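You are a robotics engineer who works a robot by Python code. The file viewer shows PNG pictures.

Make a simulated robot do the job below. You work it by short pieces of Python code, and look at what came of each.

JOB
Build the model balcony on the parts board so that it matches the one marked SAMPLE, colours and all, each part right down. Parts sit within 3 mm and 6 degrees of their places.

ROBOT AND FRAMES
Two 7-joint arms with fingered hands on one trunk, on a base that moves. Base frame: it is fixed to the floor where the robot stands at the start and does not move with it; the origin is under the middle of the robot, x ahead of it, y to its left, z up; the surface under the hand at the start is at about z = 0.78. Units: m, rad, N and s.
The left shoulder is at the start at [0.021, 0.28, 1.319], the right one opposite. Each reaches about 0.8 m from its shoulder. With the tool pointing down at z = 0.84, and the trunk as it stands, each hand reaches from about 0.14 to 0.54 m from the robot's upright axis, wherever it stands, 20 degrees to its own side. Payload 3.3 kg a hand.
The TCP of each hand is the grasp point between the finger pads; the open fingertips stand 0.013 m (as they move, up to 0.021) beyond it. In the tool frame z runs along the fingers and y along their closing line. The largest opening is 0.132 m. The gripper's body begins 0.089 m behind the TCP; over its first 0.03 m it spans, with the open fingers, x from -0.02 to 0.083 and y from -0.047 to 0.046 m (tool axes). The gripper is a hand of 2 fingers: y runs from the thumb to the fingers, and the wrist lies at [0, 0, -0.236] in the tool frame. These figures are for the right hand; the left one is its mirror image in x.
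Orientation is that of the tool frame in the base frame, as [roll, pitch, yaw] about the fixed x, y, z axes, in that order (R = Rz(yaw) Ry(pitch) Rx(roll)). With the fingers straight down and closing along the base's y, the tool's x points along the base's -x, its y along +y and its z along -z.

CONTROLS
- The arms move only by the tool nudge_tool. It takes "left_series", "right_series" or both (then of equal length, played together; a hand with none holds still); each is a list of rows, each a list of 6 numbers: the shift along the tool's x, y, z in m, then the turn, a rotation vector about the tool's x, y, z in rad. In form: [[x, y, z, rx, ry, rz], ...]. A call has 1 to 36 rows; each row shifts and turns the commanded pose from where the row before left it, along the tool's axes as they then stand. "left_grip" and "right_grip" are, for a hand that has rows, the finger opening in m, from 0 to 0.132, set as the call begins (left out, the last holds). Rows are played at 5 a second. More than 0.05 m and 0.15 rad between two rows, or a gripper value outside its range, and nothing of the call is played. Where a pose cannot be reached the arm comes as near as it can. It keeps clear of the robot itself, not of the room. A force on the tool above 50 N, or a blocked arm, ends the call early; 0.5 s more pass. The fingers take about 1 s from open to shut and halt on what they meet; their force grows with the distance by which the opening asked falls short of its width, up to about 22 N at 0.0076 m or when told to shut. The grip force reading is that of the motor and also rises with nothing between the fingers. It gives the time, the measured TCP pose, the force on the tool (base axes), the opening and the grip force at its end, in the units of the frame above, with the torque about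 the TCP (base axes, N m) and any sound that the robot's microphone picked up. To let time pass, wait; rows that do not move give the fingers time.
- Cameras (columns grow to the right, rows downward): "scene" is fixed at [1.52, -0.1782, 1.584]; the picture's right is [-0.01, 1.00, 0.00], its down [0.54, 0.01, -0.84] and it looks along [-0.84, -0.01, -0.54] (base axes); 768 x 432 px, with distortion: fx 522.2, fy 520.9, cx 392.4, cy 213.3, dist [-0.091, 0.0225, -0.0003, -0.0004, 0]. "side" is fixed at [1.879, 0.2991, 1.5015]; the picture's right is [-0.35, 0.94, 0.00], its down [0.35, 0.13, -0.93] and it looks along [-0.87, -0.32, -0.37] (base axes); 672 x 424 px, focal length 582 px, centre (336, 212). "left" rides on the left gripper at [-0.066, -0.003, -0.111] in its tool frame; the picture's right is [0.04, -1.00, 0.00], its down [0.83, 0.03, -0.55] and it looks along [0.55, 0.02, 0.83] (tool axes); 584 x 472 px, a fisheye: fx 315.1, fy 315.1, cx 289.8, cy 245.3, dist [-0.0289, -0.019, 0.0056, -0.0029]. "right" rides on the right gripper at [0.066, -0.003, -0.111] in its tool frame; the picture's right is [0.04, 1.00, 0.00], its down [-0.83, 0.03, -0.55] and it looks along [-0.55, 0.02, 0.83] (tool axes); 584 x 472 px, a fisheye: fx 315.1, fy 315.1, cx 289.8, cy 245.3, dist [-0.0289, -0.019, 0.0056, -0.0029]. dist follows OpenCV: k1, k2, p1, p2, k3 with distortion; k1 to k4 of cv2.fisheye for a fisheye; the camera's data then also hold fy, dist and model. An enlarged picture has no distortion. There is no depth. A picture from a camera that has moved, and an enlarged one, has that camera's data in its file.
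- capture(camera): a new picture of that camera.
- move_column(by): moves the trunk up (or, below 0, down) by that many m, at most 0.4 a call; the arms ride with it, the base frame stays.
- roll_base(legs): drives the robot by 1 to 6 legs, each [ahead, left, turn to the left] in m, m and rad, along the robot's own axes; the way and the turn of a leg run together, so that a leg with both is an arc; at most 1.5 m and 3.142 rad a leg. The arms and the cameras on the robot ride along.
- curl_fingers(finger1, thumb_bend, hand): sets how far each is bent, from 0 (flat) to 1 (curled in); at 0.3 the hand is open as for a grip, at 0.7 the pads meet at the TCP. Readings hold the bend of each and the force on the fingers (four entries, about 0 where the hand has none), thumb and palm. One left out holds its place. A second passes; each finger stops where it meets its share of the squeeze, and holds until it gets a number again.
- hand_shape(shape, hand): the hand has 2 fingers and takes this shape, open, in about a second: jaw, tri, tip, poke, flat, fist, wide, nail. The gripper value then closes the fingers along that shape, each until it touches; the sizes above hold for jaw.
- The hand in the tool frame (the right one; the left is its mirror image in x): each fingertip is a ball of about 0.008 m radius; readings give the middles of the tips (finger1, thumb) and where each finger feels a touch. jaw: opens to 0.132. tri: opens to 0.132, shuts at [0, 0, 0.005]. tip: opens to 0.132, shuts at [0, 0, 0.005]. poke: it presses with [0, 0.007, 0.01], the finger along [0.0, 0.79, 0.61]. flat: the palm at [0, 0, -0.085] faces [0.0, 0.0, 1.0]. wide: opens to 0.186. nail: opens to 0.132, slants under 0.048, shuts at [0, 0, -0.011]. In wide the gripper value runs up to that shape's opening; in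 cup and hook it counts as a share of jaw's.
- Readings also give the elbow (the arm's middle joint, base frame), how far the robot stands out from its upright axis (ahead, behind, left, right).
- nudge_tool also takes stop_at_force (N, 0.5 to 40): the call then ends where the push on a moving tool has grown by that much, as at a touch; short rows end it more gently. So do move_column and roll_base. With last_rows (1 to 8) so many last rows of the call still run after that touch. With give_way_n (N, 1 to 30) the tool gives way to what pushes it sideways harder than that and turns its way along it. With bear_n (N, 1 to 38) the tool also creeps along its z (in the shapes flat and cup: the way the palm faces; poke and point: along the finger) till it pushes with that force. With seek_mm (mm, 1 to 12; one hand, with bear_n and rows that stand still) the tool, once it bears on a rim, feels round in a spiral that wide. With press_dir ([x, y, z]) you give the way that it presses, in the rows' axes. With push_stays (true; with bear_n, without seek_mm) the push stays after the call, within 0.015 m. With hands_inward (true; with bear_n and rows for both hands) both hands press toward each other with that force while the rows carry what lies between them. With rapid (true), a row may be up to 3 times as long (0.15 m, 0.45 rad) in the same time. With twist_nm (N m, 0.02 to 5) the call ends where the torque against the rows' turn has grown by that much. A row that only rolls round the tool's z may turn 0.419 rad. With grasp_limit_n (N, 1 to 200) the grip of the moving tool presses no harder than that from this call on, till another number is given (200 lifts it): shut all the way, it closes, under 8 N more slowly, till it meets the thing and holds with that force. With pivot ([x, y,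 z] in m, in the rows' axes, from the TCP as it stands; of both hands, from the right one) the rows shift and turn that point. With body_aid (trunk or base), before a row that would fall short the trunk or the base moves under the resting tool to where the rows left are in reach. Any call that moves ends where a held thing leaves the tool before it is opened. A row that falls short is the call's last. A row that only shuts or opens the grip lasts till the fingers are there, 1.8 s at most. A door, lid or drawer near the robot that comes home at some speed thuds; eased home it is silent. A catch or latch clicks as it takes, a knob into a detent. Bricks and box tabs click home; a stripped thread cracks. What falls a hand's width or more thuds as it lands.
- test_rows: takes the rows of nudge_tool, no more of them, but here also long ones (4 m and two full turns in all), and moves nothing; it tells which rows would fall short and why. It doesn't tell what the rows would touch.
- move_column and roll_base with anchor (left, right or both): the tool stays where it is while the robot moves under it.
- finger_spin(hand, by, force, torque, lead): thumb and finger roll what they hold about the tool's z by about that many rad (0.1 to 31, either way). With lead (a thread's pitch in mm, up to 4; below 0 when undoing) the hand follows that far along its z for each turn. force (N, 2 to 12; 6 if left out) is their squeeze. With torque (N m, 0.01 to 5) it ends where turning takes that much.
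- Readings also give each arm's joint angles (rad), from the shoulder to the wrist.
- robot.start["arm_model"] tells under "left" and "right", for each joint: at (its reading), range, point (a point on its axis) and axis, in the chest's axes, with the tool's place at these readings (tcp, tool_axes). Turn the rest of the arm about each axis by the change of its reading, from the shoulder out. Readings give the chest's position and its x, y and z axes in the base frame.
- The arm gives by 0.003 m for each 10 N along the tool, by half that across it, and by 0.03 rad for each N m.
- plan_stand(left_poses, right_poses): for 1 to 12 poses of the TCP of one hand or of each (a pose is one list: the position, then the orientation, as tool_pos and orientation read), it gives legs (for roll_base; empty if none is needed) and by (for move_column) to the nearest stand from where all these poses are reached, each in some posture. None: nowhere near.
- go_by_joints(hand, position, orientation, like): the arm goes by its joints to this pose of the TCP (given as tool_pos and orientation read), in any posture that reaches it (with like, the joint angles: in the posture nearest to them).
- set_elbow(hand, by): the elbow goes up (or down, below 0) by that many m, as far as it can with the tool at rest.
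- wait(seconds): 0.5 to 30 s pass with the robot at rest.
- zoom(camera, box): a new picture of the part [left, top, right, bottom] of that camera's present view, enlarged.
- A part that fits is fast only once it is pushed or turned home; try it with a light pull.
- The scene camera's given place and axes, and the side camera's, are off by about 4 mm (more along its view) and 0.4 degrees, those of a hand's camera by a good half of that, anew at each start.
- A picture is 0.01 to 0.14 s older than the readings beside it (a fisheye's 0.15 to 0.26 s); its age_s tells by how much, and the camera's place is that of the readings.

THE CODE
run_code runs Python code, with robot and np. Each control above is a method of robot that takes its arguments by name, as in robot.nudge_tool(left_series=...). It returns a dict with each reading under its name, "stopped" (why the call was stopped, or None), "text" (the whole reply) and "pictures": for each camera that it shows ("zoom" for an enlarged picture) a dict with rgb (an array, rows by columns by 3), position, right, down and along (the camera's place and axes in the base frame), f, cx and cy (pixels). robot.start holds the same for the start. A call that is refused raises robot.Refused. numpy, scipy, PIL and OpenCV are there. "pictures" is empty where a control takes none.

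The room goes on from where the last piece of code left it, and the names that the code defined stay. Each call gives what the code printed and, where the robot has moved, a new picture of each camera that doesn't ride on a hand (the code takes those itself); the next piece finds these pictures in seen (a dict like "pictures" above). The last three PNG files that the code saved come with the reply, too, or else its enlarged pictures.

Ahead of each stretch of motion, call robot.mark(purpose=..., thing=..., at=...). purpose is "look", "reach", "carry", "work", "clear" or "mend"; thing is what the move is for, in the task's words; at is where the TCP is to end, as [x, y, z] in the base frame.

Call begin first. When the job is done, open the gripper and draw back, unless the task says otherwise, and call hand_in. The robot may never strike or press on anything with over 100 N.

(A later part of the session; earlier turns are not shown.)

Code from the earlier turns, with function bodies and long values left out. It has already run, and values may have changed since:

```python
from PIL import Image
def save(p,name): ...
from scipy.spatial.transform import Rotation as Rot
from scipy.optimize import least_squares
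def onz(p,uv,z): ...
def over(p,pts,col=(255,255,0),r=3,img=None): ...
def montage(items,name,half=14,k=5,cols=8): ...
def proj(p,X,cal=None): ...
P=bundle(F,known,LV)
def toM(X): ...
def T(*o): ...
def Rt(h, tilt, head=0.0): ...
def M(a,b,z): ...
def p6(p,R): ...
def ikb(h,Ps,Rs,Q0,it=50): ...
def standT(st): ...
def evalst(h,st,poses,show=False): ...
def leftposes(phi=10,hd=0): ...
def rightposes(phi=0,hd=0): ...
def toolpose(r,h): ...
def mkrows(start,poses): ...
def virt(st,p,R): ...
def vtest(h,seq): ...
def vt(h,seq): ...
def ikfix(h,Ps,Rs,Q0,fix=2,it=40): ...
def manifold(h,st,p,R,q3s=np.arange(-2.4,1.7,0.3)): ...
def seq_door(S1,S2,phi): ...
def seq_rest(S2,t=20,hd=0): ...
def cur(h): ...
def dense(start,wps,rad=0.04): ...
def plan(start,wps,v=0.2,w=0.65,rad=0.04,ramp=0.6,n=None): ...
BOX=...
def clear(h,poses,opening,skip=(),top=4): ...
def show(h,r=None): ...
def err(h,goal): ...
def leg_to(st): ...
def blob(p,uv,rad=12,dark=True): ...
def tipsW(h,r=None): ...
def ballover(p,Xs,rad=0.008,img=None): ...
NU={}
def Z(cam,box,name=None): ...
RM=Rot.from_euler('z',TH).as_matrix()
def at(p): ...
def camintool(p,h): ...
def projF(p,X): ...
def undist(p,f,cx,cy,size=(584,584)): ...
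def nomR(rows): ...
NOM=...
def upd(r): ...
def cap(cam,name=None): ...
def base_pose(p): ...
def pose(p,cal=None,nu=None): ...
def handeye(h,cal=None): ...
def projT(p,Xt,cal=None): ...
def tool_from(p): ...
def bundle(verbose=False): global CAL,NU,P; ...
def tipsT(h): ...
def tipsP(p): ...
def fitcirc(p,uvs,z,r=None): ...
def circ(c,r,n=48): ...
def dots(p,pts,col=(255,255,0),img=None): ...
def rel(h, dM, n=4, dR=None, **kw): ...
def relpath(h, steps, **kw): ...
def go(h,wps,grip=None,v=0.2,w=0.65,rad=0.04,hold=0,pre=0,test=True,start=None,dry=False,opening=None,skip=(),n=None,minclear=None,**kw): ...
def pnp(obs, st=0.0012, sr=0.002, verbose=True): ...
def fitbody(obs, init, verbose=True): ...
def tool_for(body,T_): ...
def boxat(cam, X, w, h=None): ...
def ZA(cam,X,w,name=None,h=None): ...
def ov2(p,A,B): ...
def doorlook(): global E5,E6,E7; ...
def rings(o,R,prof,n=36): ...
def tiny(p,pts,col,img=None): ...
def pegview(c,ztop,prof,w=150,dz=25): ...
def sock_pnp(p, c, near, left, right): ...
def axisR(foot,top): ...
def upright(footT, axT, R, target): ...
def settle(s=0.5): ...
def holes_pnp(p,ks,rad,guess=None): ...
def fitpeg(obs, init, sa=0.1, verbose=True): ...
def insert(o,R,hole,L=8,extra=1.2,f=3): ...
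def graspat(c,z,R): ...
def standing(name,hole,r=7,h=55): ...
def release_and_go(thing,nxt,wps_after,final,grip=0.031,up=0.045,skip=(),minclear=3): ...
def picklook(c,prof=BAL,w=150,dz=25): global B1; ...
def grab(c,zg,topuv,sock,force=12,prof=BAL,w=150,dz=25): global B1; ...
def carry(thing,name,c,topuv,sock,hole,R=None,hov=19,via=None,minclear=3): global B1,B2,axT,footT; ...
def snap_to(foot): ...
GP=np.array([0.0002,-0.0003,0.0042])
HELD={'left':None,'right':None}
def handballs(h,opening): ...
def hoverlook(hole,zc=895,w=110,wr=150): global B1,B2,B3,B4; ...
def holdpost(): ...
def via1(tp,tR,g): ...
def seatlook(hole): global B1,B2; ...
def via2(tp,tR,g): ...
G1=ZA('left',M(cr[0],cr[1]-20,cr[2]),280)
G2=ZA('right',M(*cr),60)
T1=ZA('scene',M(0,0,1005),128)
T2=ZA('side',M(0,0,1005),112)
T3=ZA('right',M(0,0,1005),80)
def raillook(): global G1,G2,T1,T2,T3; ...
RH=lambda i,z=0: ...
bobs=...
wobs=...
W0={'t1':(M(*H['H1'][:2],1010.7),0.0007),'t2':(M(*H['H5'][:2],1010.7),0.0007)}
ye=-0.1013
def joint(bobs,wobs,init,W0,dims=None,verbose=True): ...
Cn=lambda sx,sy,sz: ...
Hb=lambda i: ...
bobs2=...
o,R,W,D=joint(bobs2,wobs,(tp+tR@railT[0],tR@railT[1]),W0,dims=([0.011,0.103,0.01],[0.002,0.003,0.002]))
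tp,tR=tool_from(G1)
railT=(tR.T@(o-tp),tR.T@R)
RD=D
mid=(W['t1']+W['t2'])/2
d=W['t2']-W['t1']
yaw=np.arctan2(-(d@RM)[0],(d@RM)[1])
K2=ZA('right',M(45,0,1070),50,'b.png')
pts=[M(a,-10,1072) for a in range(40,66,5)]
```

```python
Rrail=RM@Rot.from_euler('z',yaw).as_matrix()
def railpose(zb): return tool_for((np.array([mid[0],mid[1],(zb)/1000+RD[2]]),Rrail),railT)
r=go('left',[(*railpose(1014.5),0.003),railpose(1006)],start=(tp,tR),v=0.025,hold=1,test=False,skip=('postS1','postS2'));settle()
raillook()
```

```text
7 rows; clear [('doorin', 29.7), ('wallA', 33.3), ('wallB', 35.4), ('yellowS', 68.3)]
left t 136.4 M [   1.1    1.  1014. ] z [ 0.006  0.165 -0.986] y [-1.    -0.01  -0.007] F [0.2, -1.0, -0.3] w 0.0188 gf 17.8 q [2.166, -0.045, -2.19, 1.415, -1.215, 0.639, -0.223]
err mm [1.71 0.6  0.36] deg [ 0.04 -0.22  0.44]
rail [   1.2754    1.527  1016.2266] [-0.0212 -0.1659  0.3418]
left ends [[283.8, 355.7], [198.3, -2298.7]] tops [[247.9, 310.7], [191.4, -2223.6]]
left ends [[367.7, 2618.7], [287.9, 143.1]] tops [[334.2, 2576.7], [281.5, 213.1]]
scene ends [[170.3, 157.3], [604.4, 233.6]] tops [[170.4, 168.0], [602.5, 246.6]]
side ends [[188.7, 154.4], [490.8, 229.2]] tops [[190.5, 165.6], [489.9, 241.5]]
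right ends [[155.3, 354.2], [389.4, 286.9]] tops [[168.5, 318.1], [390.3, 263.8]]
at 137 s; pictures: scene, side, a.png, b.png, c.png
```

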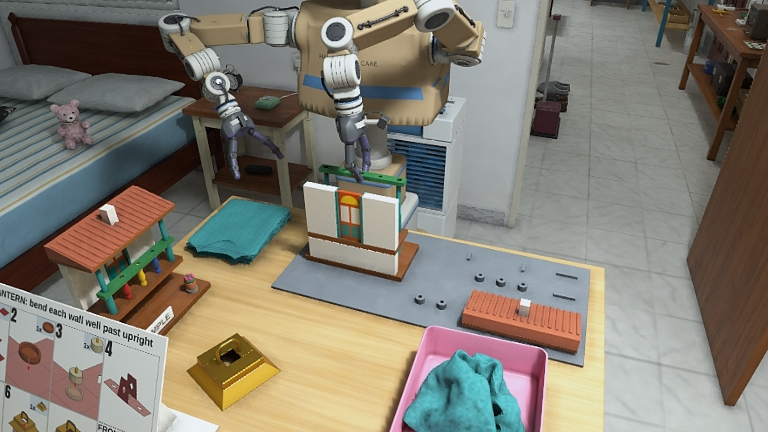

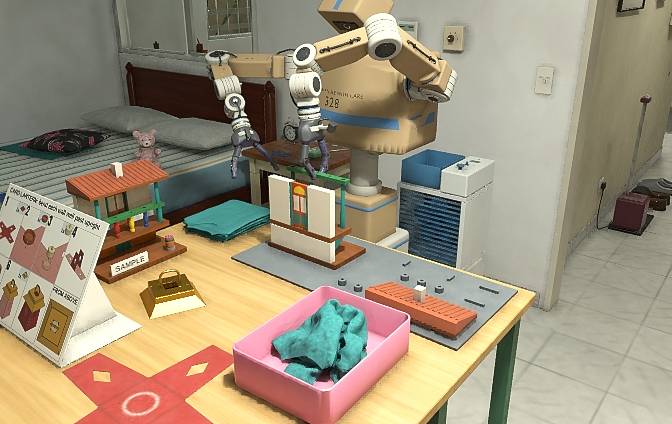

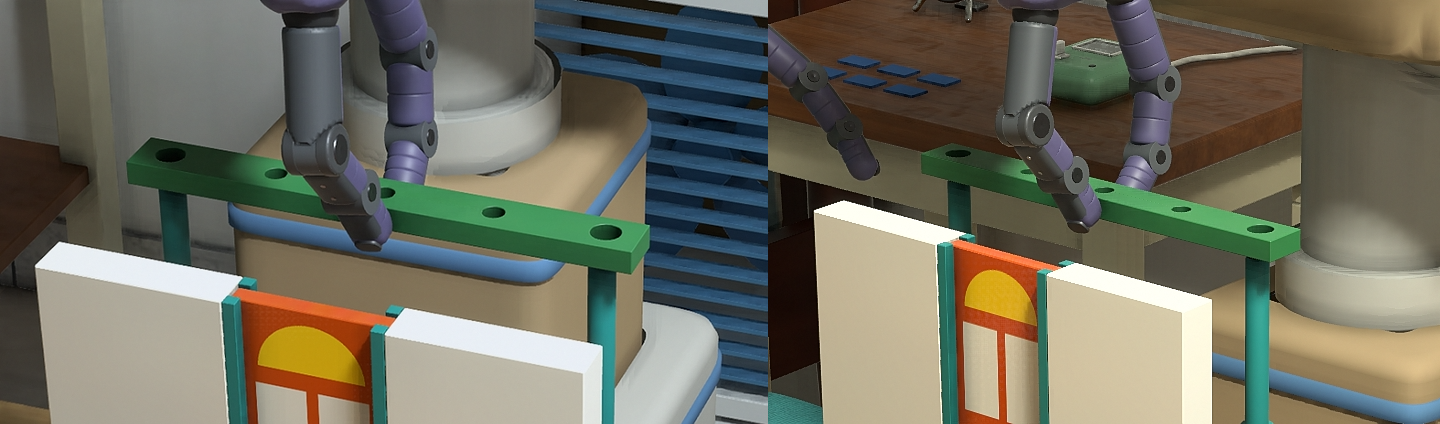

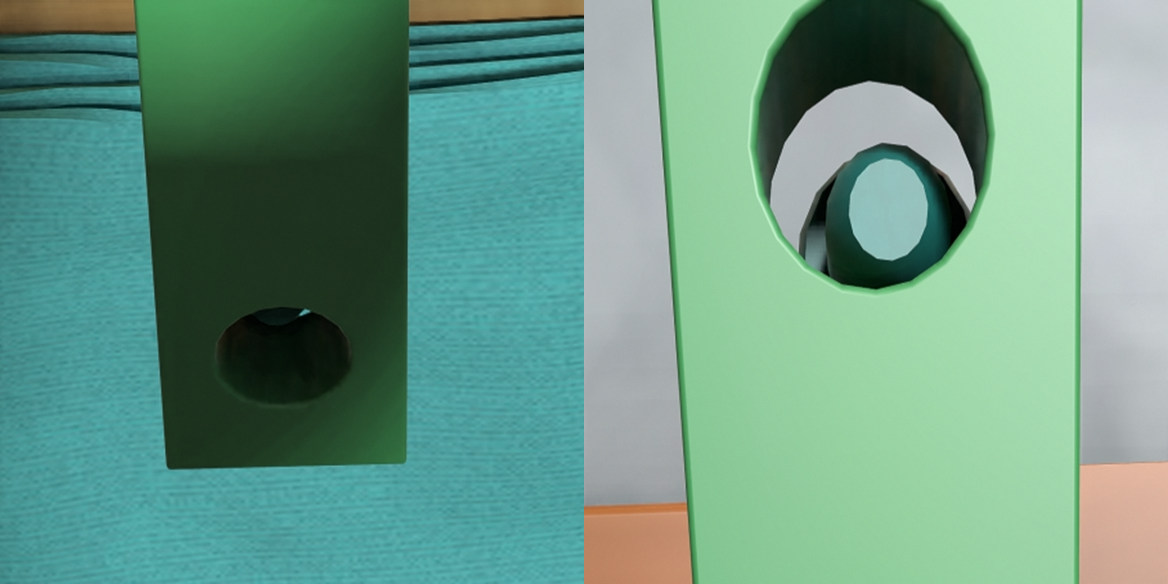

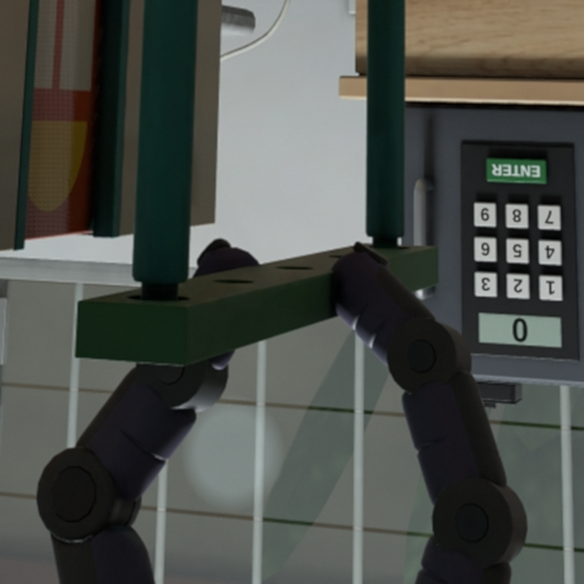

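```python
W1={'t1':(W['t1'],0.0002),'t2':(W['t2'],0.0002),'s1':(W['t1']-[0,0,0.008],np.array([0.0002,0.0002,0.001])),'s2':(W['t2']-[0,0,0.008],np.array([0.0002,0.0002,0.001]))}
bobs=[(T1,RH(1),(169.7,154.7),.7),(T1,RH(2),(274.7,173.7),.7),(T1,RH(4),(493,212.3),.7),(T1,RH(5),(604.5,232),.7),(T2,RH(1),(190.3,153.3),.7),(T2,RH(4),(413,209),.7),(T2,RH(5),(492.3,228.8),.7),
(T3,Hb(1),(158.5,297.5),1.5),(T3,Hb(2),(233.5,280.5),1.5),(T3,Hb(3),(294,268),1.5),(G1,RH(1),(283.5,355.5),2),(G2,RH(5),(288,139),3),
(T3,Cn(1,-1,1),(78.5,300.5),1),(T3,Cn(-1,-1,1),(188,305),1),(T3,Cn(1,-1,0),(76,357),1),(T3,Cn(-1,-1,0),(185.5,362),1),(T1,Cn(1,1,0),(630,251),1),(T1,Cn(-1,1,0),(650,225),1),(T1,Cn(1,-1,0),(126.5,162),1),(T1,Cn(-1,-1,0),(151,138.5),1)]
wobs=[(T3,'s1',(160.5,280.5),1),(T3,'s2',(385,237),1),(G2,'t2',(304.5,209),3)]
montage([(p['cam'],p,uv) for p,X,uv,s in bobs+wobs if p['cam']!='left'],'a.png',half=22,k=3)
tp,tR=tool_from(G1)
o,R,W2,D=joint(bobs,wobs,(tp+tR@railT[0],tR@railT[1]),W1,dims=(RD,[0.0002]*3))
for i,n in((1,'t1'),(5,'t2')): print(n,np.round((o+R@np.array(RH(i,-D[2]))-W2[n])@RM*1000,2))
```

```text
body [  -0.26    1.05 1016.14] rot [-0.01 -0.92  0.27] {'t1': array([  -0.09,  -89.55, 1010.43]), 't2': array([   0.11,   90.47, 1010.17]), 's1': array([  -0.09,  -89.55, 1003.49]), 's2': array([   0.16,   90.62, 1003.6 ])} dims [ 10.86 104.     9.65]
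res [1.2, 1.1, 0.2, 0.3, 0.3, 0.3, 0.4, 0.5, 0.5, 0.6, 0.5, 1.6, 0.4, 0.8, 0.1, 0.7, 0.5, 1.3, 0.4, 0.4] [0.2, 0.7, 1.7] {('left', 136.9): array([-1.5,  0. ,  0. , -0. ,  0.6, -0.8]), ('right', 136.9): array([-0.4, -0.4,  0.4, -0.2, -0.1,  2.4])}
t1 [ 0.4   0.43 -3.91]
t2 [-0.64  0.74 -3.7 ]
at 137 s; pictures: a.png
```

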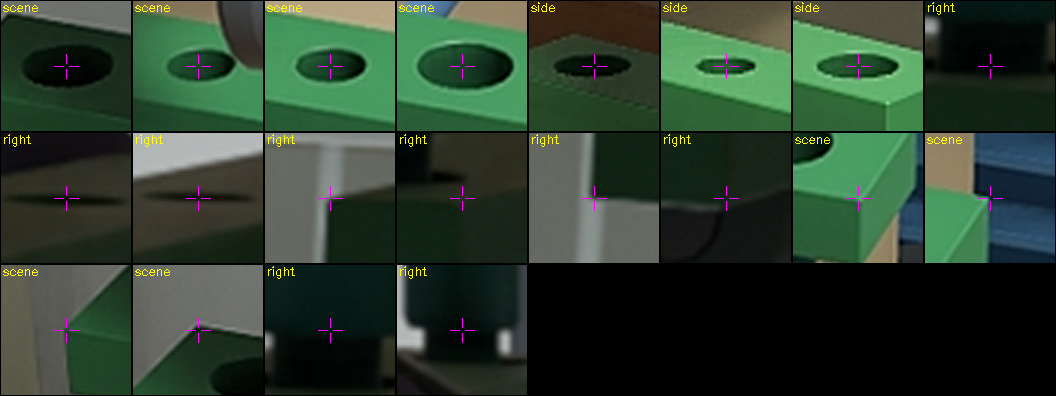

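```python
tp,tR=tool_from(G1);railT=(tR.T@(o-tp),tR.T@R)
def relrows(h,steps,**kw):
    # steps: (shift mm, turn deg) in model axes
    p,R=cur(h);rows=[];Rk=R
    for s in steps:
        d,w=(s if len(s)==2 else (s,[0,0,0]))
        rv=Rk.T@(RM@np.radians(np.array(w,float)))
        rows.append([float(v) for v in list(Rk.T@(RM@np.array(d,float))/1000)+list(rv)]);Rk=Rk@Rot.from_rotvec(rv).as_matrix()
    r=upd(robot.nudge_tool(**{h+'_series':rows},**kw));show(h);print('moved',np.round((cur(h)[0]-p)@RM*1000,1));return r
r=relrows('left',[([0.1,-0.55,-0.5],[0,0.4,-0.3]),[0,0,-1],[0,0,-1.5],[0,0,-2],[0,0,-3],[0,0,-4]]+[[0,0,-4.9]]*12,stop_at_force=3)
settle()
def raillook2():
    global G1,G2,G3,T2,T3
    tp,tR=cur('left');o=tp+tR@railT[0];R=tR@railT[1]
    G1=ZA('left',o+R@[0,0.045,-0.005],80);G2=ZA('left',o+R@[0,0,-0.005],80);G3=ZA('left',o+R@[0,-0.06,-0.005],110)
    T3=ZA('right',o-[0,0,0.02],90);T2=ZA('side',o+R@[0,0.09,-0.02],100)
    Image.fromarray(np.hstack([G1['rgb'],G2['rgb']])).save('a.png');Image.fromarray(np.hstack([G3['rgb'],T3['rgb']])).save('b.png');save(T2,'c.png')
    tp,tR=tool_from(G1);o=tp+tR@railT[0];R=tR@railT[1];print('rail',toM(o)*1000,np.degrees(Rot.from_matrix(RM.T@R).as_rotvec()))
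raillook2()
```

```text
left t 141.0 M [ -0.5   1.9 943.8] z [-0.     0.16  -0.987] y [-1.     0.001  0.001] F [-1.0, 0.9, -0.4] w 0.0188 gf 17.5 q [2.002, -0.047, -2.22, 1.421, -1.143, 0.489, -0.176]
moved [ -1.5   0.9 -70.4]
rail [  0.4376   1.4551 945.6068] [-0.2222 -0.5131 -0.2574]
at 142 s; pictures: scene, side, a.png, b.png, c.png
```

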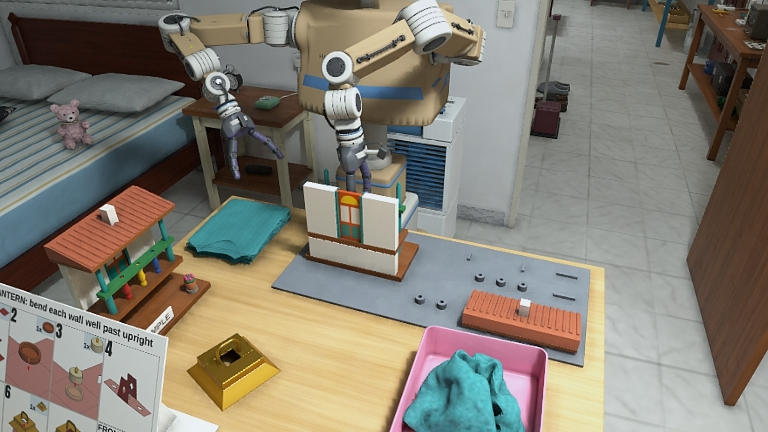

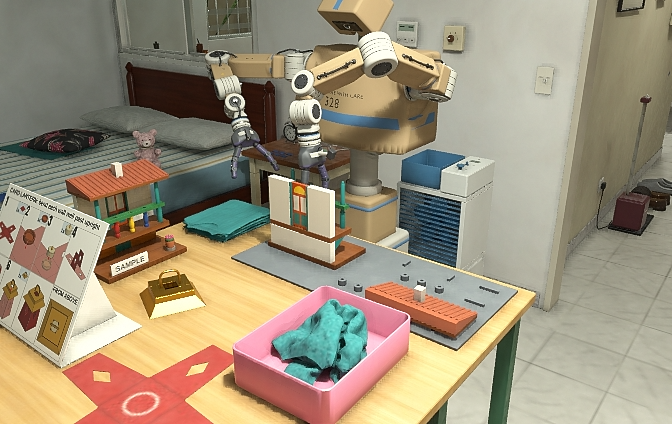

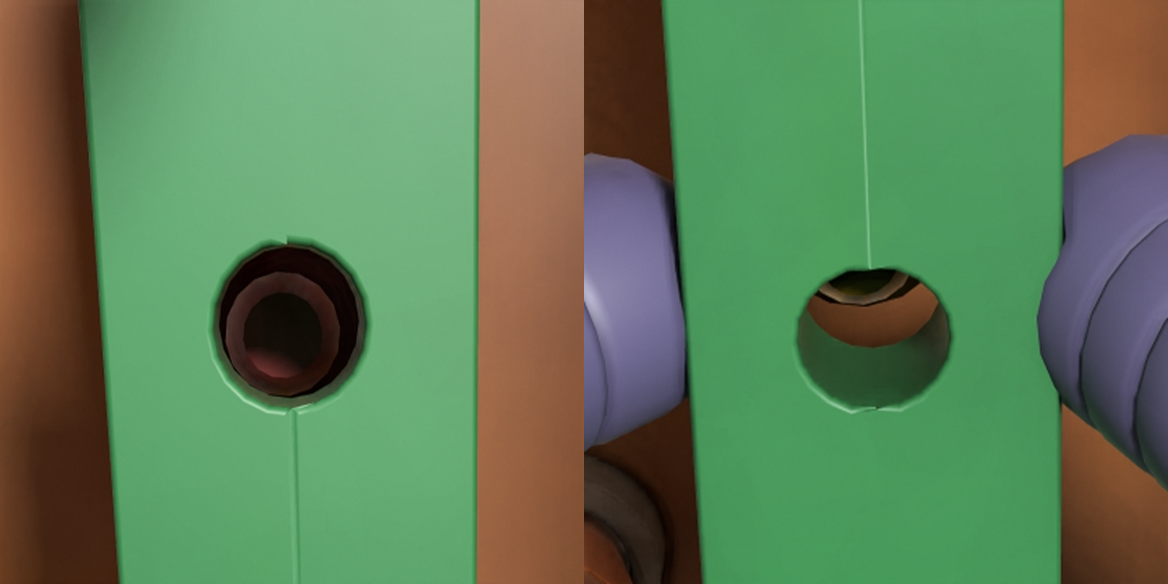

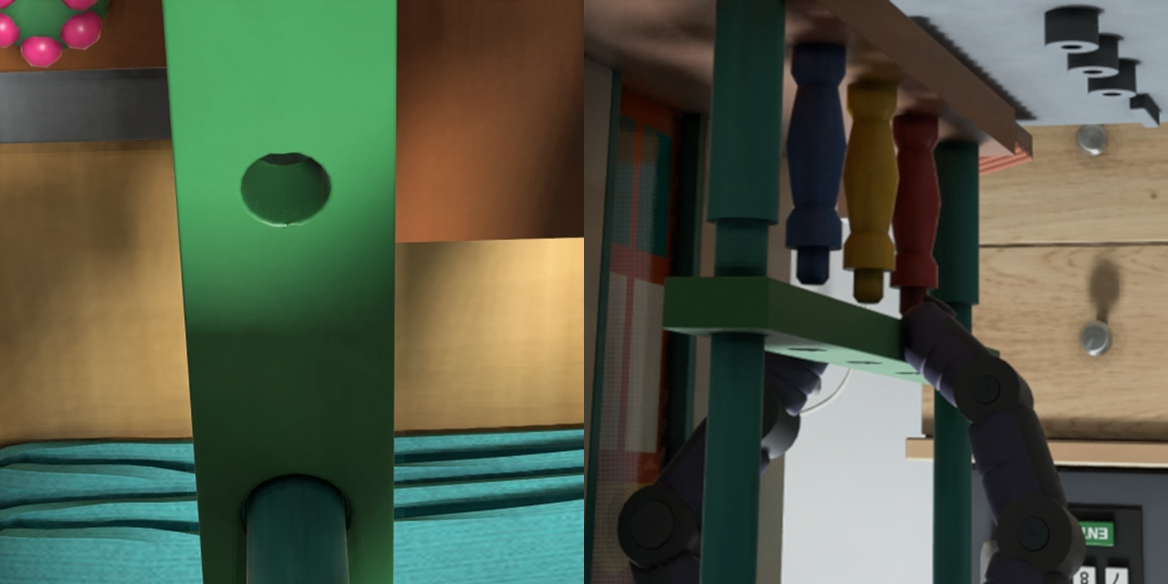

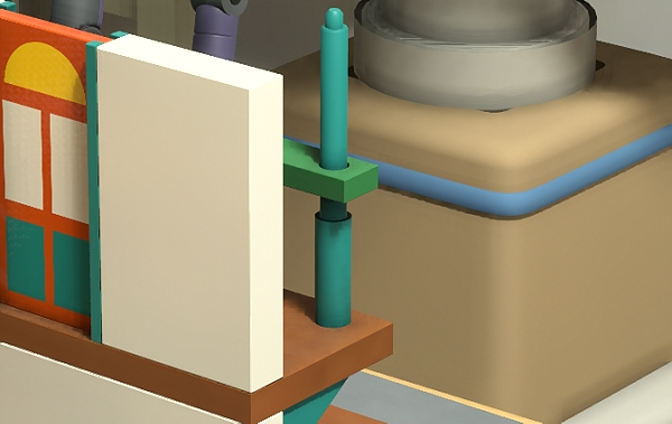

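```python
r=relrows('left',[[-0.45,-0.5,-0.5],[0,0,-1.5]]+[[0,0,-1.7]]*7,stop_at_force=4)
settle();raillook2()
```

```text
STOPPED: stopped in row 9 (left hand): the force on the tool changed by as much as was asked; the commanded pose now lies on the row's line, as far along as the tool got
left t 144.2 M [ -1.5   1.1 931.6] z [-0.     0.16  -0.987] y [-1.     0.001  0.001] F [0.5, -0.1, 0.3] w 0.0189 gf 18.2 q [1.974, -0.049, -2.225, 1.417, -1.133, 0.463, -0.169]
moved [ -1.3  -0.9 -12.1]
rail [ -1.2973   1.0519 933.5798] [-0.2485 -0.481  -0.2484]
at 145 s; pictures: scene, side, a.png, b.png, c.png
```

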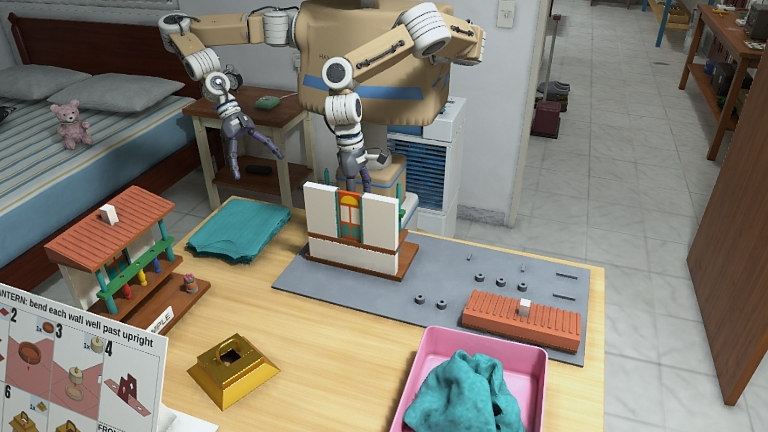

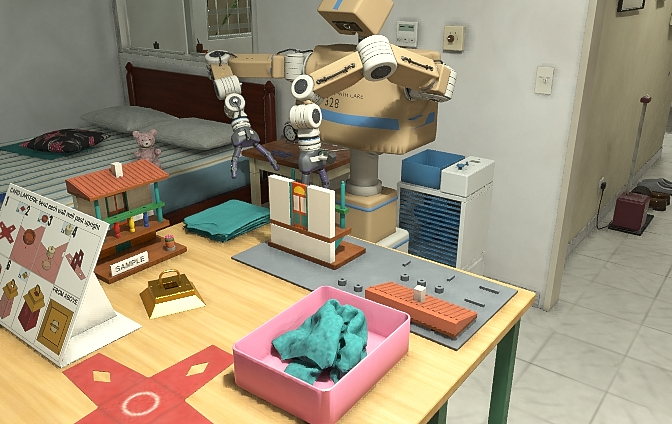

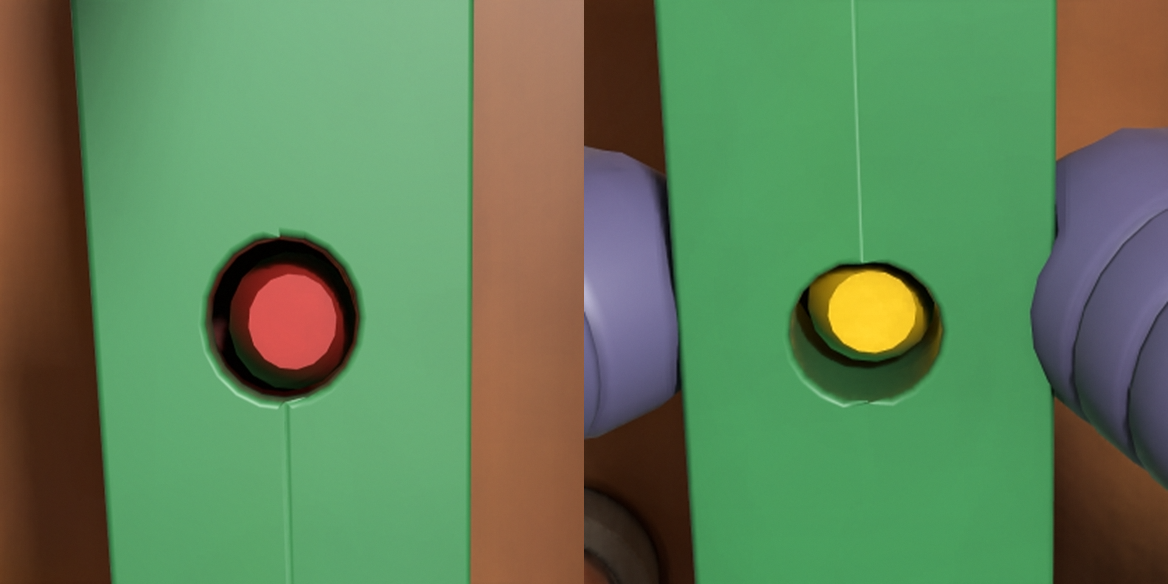

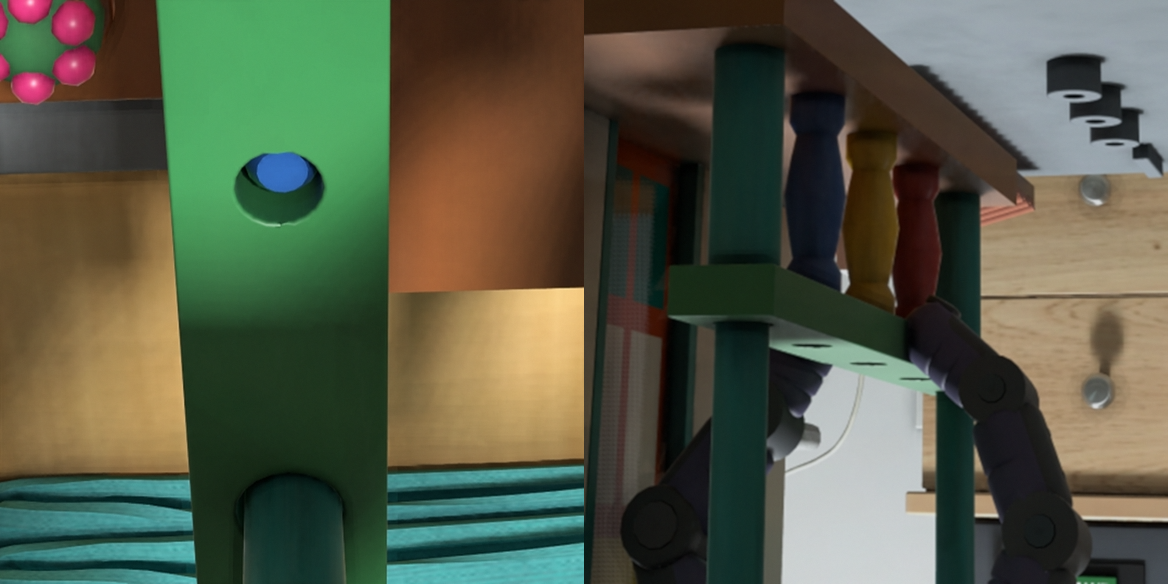

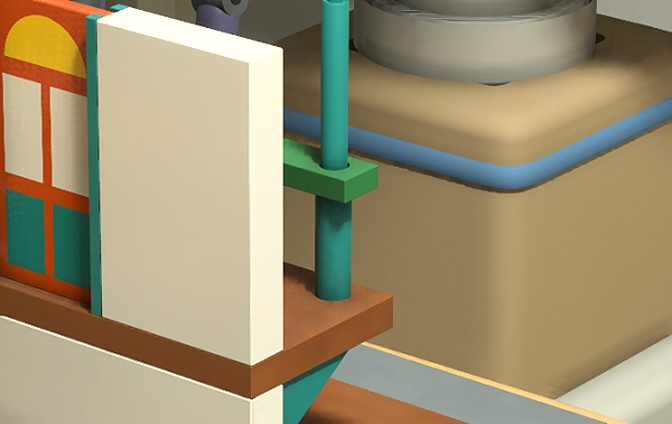

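```python
HELD['left']=None;BOX['railS']=([-11,-104,924],[11,105,934])
ch=np.mean([toM(P[k]) for k in('c1','c2','c3','c4')],0)*1000;print(ch,[np.round(toM(P[k])*1000,1) for k in('rf_bl','rf_tl','rf_tr')])
Rf=Rt('left',28,0);pf=graspat((ch[0]+2.5,ch[1]),844,Rf)
tp,tR=tool_from(G1)
wps=[(tp+RM@[0,0,0.02],tR,0.008),(tp+RM@[-0.006,0,0.122],tR,0.02),(M(15,200,1050),Rt('left',10,-50),0.08),(pf+np.array([0,0,0.07])+RM@[-0.02,-0.01,0],Rf,0.035),(pf+np.array([0,0,0.018]),Rf)]
ok=go('left',wps,start=(tp,tR),grip=0.029,dry=True,skip=('yellowS',))
if ok:
    print(clear('left',ok,0.04,skip=('yellowS',)))
    rows=mkrows((tp,tR),ok+[(pf,Rf),(pf+np.array([0,0,0.1]),Rf),(M(60,250,1090),Rf),(M(35,0,1080),Rf),(M(35,0,1052),Rf)]);t=robot.test_rows(left_series=rows)['text'];print(t)
```

```text
[125.3784 410.9481 856.3329] [array([172.5, 529.4, 797. ]), array([172.5, 528.9, 832.1]), array([172.9, 293.3, 832.7])]
21 rows; clear [('railS', 1.1), ('doorin', 2.5), ('chim', 4.4), ('wallA', 10.4)]
[('doorin', 0.7), ('railS', 6.6), ('chim', 9.6), ('wallA', 9.8)]
every row is in reach
left fingertips at the last pose, as now bent (base frame): [[0.51, -0.298, 1.046], [0.52, -0.267, 1.047]]
at 145 s; pictures: scene, side
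```

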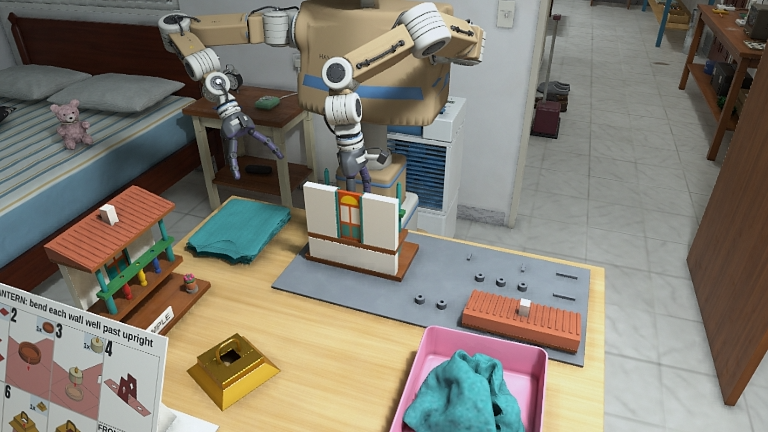

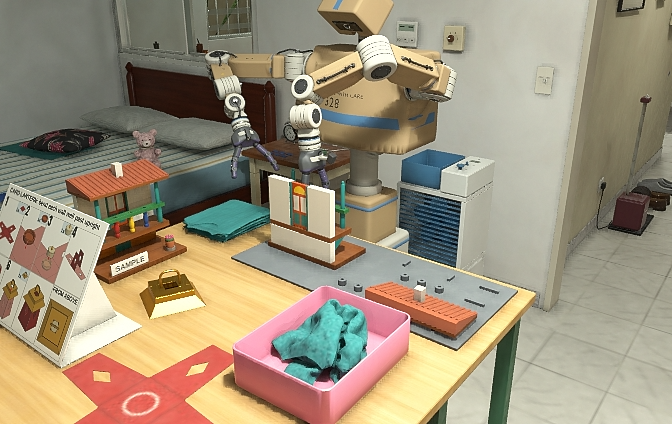

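```python
robot.mark(purpose='clear',thing='rail',at=at(wps[1][0]))
r=go('left',[(tp+RM@[0,0,0.016],tR,0.008),(tp+RM@[-0.008,0.002,0.06],tR,0.02),(tp+RM@[-0.012,0.006,0.12],tR)],start=(tp,tR),grip=0.030,pre=2,v=0.13,test=False,skip=('yellowS',))
robot.mark(purpose='reach',thing='roof',at=at(pf))
r=go('left',wps[2:],grip=0.044,minclear=8)
if r:
    settle();J1=ZA('left',M(ch[0],ch[1],845),150);J2=ZA('left',M(ch[0]-20,ch[1],815),470,h=260)
    Image.fromarray(np.hstack([ballover(J1,tipsP(J1),img=over(J1,[P[k] for k in('c1','c2','c3','c4')])),J2['rgb']])).save('a.png');print({k:proj(J1,P[k]) for k in('c1','c2','c3','c4')})
    T3=ZA('right',M(0,0,945),160,'b.png');T1=ZA('scene',M(0,0,1005),128);T2=ZA('side',M(0,0,1005),112);Image.fromarray(np.hstack([T1['rgb'][:424],T2['rgb']])).save('c.png')
    for p in(T1,T2,T3): print(p['cam'],proj(p,np.array([W['t1'],W['t2']])))
```

```text
10 rows; clear [('railS', 1.6), ('doorin', 2.3), ('wallA', 10.4), ('wallB', 22.6)]
left t 147.7 M [ -12.7    5.4 1049.8] z [-0.005  0.167 -0.986] y [-1.     0.     0.006] F [-0.4, -0.4, 0.3] w 0.0289 gf 0.1 q [2.271, -0.03, -2.189, 1.463, -1.229, 0.73, -0.236]
err mm [ 1.21 -1.56 -1.91] deg [0.41 0.22 0.04]
18 rows; clear [('chim', 11.5), ('roofB', 18.7), ('postS2', 29.5), ('roofF', 33.5)]
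left t 151.8 M [127.  411.1 865.9] z [ 0.471 -0.003 -0.882] y [-0.001 -1.     0.003] F [0.5, 1.2, 0.0] w 0.0429 gf 0.2 q [1.588, 0.918, -2.107, 0.927, -0.628, 0.243, 0.215]
err mm [1.23 0.48 0.29] deg [-0.18 -0.07 -0.08]
{'c1': array([203.1682, 338.3156]), 'c2': array([375.4672, 332.205 ]), 'c3': array([372.0893, 431.2951]), 'c4': array([215.7222, 435.4737])}
scene [[176.6169 167.873 ]
 [608.2896 246.2477]]
side [[190.0747 164.8677]
 [490.0906 241.2583]]
right [[211.6379 429.5103]
 [333.2073 399.4588]]
at 152 s; pictures: scene, side, a.png, b.png, c.png
```

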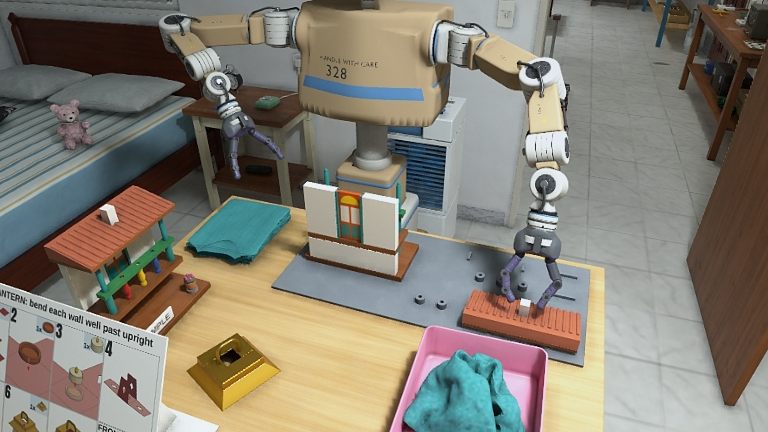

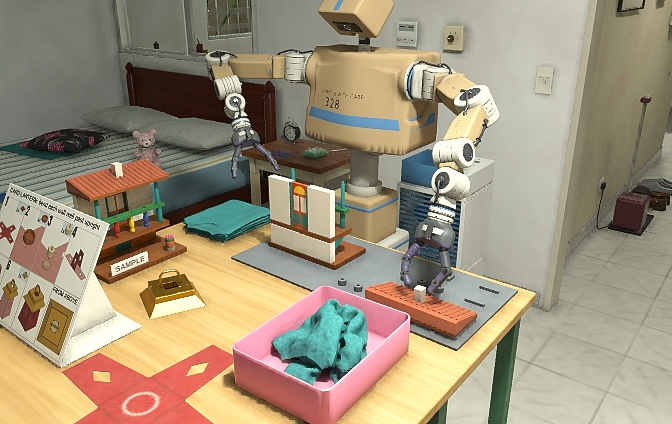

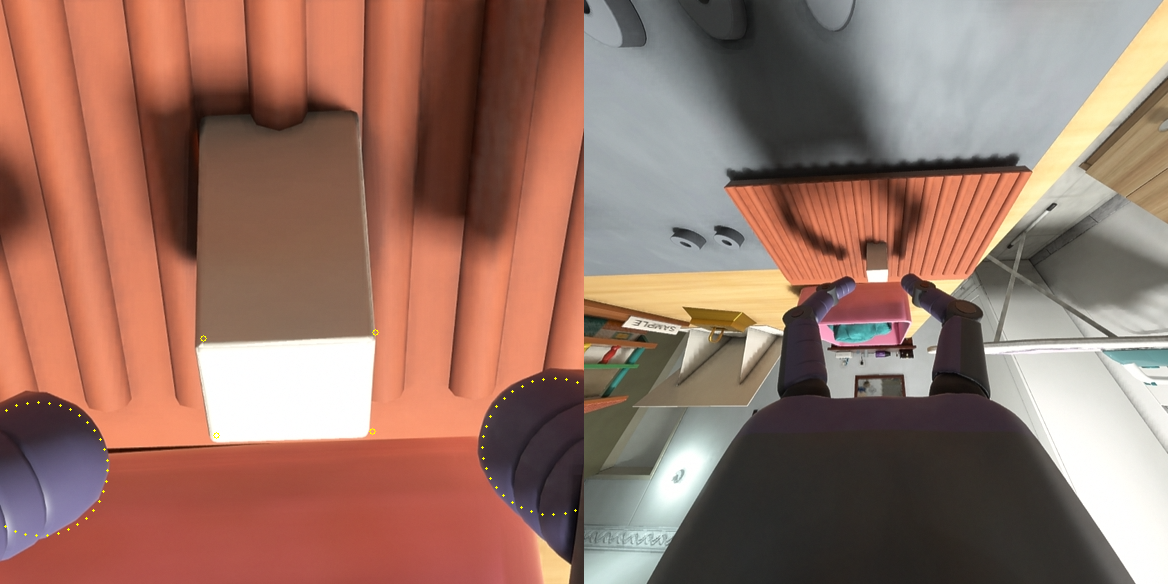

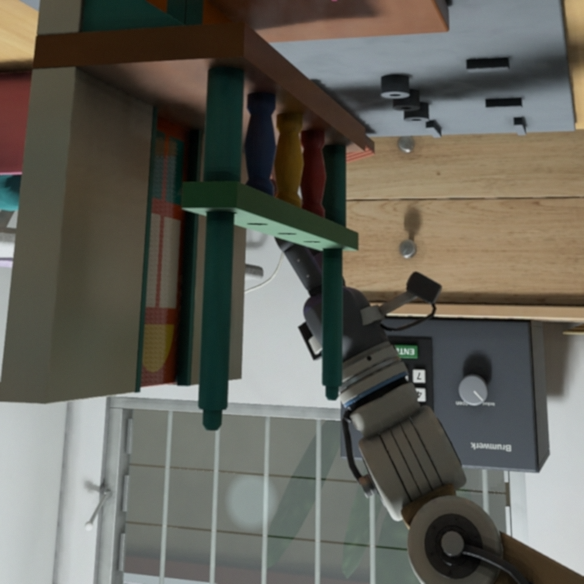

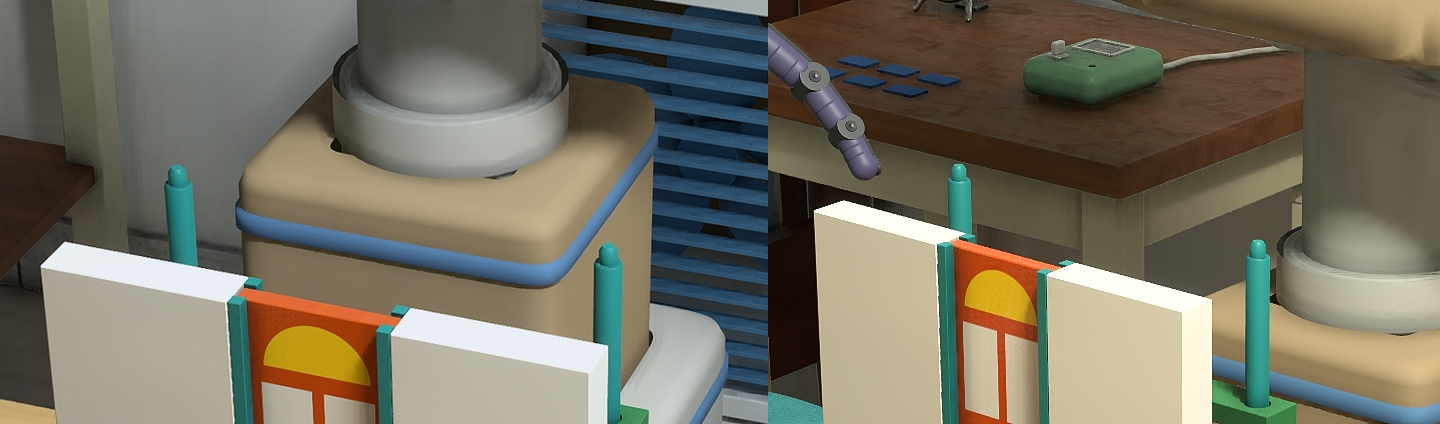

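```python
pnp([(J1,M(ch[0]+sa*10,ch[1]+sb*10,ch[2]),uv,2) for (sa,sb),uv in(((-1,-1),(196,345)),((-1,1),(376.5,336.5)),((1,1),(369.5,437)),((1,-1),(210,442)))])
J3=ZA('left',M(64,293,801),70);J4=ZA('left',M(64,529,801),70);J5=ZA('side',M(100,529,805),90);J6=ZA('scene',M(110,300,815),100)
Image.fromarray(np.hstack([J3['rgb'],J4['rgb']])).save('a.png');Image.fromarray(np.hstack([J6['rgb'][:424],J5['rgb']])).save('b.png')
for p,b in((J3,293),(J4,529),(J5,529),(J6,293)): print(p['cam'],np.round(proj(p,np.array([M(64.5,b,797),M(64.5,b,805),M(172.5,b,797),M(172.5,b,832.4)])),1).tolist())
```

```text
pnp ('left', 152.3) [-0.25  0.41 -0.57] [0.18 0.35 0.22] res [1.1, 1.3, 0.8, 1.0]
left [[387.3, 479.0], [373.3, 492.4], [581.5, 715.3], [564.0, 769.8]]
left [[185.1, 459.7], [202.3, 472.9], [-16.6, 740.6], [6.5, 798.6]]
side [[385.6, 183.7], [387.9, 160.9], [216.0, 342.0], [225.3, 235.6]]
scene [[388.6, 156.5], [390.9, 136.3], [304.9, 400.9], [314.7, 307.9]]
at 152 s; pictures: a.png, b.png
```

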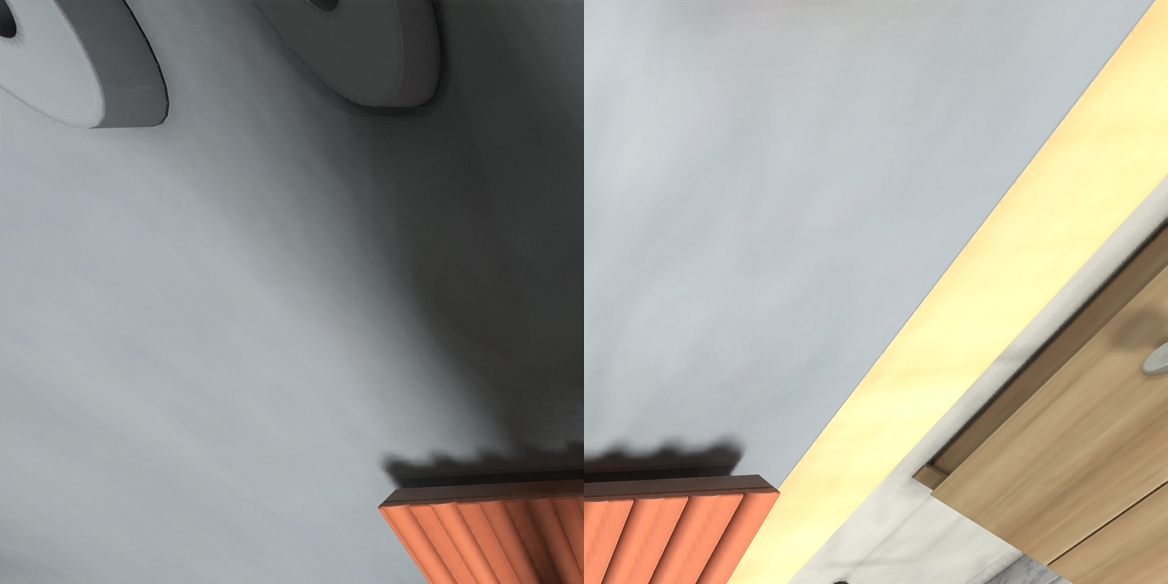

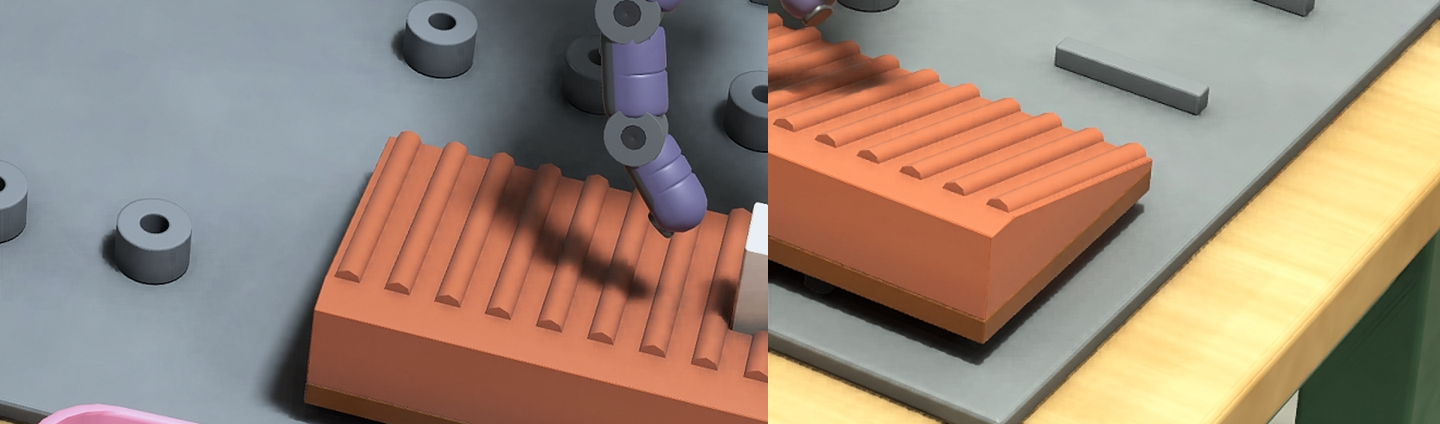

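```python
import inspect
show('left')
print(GP, ch, pf, toM(pf)*1000)
tp,tR = tool_from(J1)
print(toM(tp)*1000, RM.T@tR)
print(BOX.keys())
```

```text
left t 152.3 M [128.1 411.3 866.7] z [ 0.472 -0.003 -0.881] y [-0.001 -1.     0.003] F [0.4, -0.9, 0.2] w 0.0429 gf 0.0 q [1.588, 0.918, -2.107, 0.929, -0.627, 0.241, 0.216]
[ 0.0002 -0.0003  0.0042] [125.3784 410.9481 856.3329] [0.7278 0.0793 0.8476] [125.7301 410.6481 847.6145]
[127.3785 410.9688 866.5585] [[ 0.8809 -0.0017  0.4732]
 [ 0.0002 -1.     -0.0038]
 [ 0.4732  0.0034 -0.8809]]
dict_keys(['board', 'base', 'deck', 'wallA', 'wallB', 'walllow', 'roofF', 'roofB', 'chim', 'tub', 'cloth', 'ring', 'pot', 'doorin', 'blueS', 'yellowS', 'redS', 'postS1', 'postS2', 'sockets', 'railS'])
at 152 s; pictures: none, as the robot has not moved
```

```python
a=cap('left','l.png'); b=cap('scene','s.png'); c=cap('side','d.png')
print(BOX)
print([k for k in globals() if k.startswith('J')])
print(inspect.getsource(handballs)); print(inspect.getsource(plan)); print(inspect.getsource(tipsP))
```

```text
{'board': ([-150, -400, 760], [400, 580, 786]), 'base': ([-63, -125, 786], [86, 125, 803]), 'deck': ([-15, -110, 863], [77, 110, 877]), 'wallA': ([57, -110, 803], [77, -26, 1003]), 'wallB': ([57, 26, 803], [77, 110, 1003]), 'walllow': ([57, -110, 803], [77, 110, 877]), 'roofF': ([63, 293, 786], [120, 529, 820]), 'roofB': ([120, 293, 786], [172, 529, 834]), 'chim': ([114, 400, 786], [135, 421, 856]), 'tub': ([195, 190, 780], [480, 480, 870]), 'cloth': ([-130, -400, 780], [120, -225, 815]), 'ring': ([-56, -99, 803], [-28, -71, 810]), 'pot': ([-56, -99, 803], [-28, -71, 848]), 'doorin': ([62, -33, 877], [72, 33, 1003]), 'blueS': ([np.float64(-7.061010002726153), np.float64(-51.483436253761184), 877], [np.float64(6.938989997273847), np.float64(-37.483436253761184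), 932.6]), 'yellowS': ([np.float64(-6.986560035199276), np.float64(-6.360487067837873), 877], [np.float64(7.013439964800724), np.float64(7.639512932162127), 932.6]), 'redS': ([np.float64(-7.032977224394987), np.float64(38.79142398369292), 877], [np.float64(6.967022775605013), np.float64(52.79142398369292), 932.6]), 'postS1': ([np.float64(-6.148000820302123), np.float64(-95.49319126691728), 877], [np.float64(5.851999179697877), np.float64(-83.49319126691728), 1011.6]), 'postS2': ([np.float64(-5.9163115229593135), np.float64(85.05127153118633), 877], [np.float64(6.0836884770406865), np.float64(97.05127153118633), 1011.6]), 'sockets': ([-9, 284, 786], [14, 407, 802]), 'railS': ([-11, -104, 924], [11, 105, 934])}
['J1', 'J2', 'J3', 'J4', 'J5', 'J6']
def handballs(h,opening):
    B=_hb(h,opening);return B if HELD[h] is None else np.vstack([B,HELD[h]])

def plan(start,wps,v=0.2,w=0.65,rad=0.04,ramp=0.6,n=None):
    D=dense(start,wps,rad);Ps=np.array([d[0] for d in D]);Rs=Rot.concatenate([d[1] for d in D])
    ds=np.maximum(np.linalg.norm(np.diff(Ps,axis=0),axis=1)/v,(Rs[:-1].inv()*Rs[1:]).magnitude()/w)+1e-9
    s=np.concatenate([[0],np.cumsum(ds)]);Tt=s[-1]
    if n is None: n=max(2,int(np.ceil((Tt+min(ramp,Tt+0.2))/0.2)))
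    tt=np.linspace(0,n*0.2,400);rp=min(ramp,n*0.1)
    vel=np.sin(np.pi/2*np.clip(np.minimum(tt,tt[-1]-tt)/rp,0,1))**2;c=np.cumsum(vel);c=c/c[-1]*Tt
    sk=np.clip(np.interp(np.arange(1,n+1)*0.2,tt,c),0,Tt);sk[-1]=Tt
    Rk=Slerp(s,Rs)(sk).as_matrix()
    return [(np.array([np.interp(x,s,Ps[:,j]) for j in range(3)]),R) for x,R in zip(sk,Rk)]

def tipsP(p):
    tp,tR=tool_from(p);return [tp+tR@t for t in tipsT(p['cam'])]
at 152 s; pictures: l.png, s.png, d.png
```

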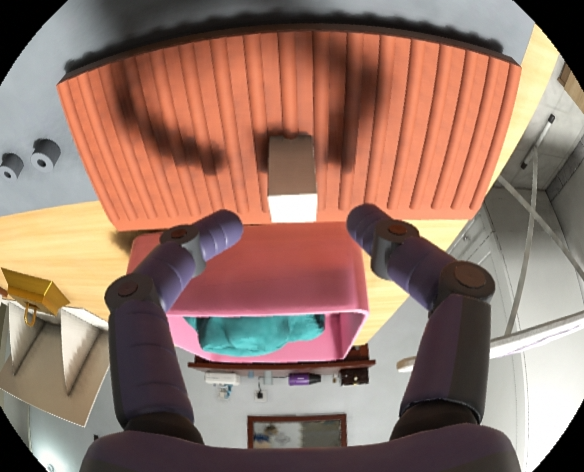

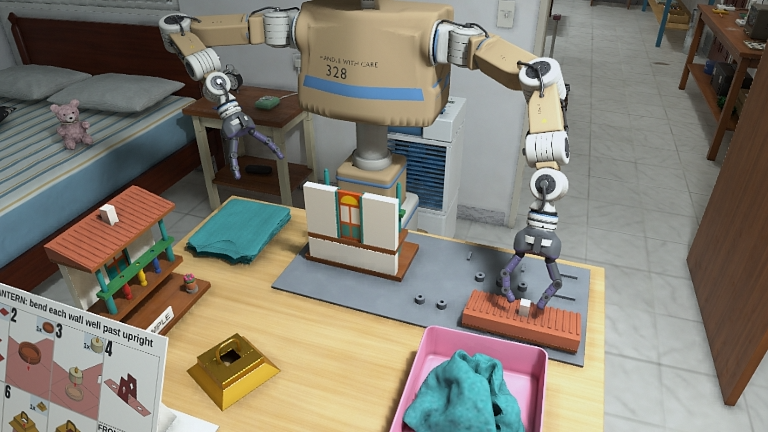

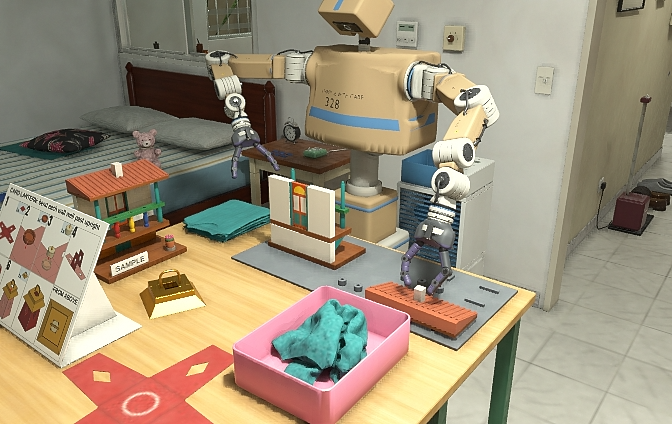

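```python
for n in ['J1','J2','J3','J4','J5','J6']:
    p=globals()[n]; print(n,p['cam'],p['stop'],p['rgb'].shape,p['f'])
print('front -b bottom on z797',toM(onz(J3,(396,489),0.797))*1000)
print('front +b bottom on z797',toM(onz(J4,(175,475),0.797))*1000)
print('front +b bottom',T((J4,(175,475)),(J5,(381,190))))
print('front +b top',T((J4,(195,491)),(J5,(384,160))))
print('front -b top',T((J3,(378,505)),(J6,(389,137))))
save(J2,'a.png');save(J5,'b.png');save(J6,'c.png')
```

```text
J1 left 152.3 (584, 584, 3) 1118.2
J2 left 152.3 (584, 584, 3) 136.1
J3 left 152.3 (584, 584, 3) 368.2
J4 left 152.3 (584, 584, 3) 390.2
J5 side 152.3 (424, 672, 3) 4332.7
J6 scene 152.3 (435, 768, 3) 3900.1
front -b bottom on z797 [ 67.0095 293.1471 797.    ]
front +b bottom on z797 [ 67.6664 529.2475 797.    ]
front +b bottom (array([ 67.9, 529.4, 796.6]), [0.2, 0.2])
front +b top (array([ 67.5, 529. , 806.8]), [0.0, 0.0])
front -b top (array([ 66.9, 292.8, 806.7]), [0.0, 0.0])
at 152 s; pictures: a.png, b.png, c.png
```

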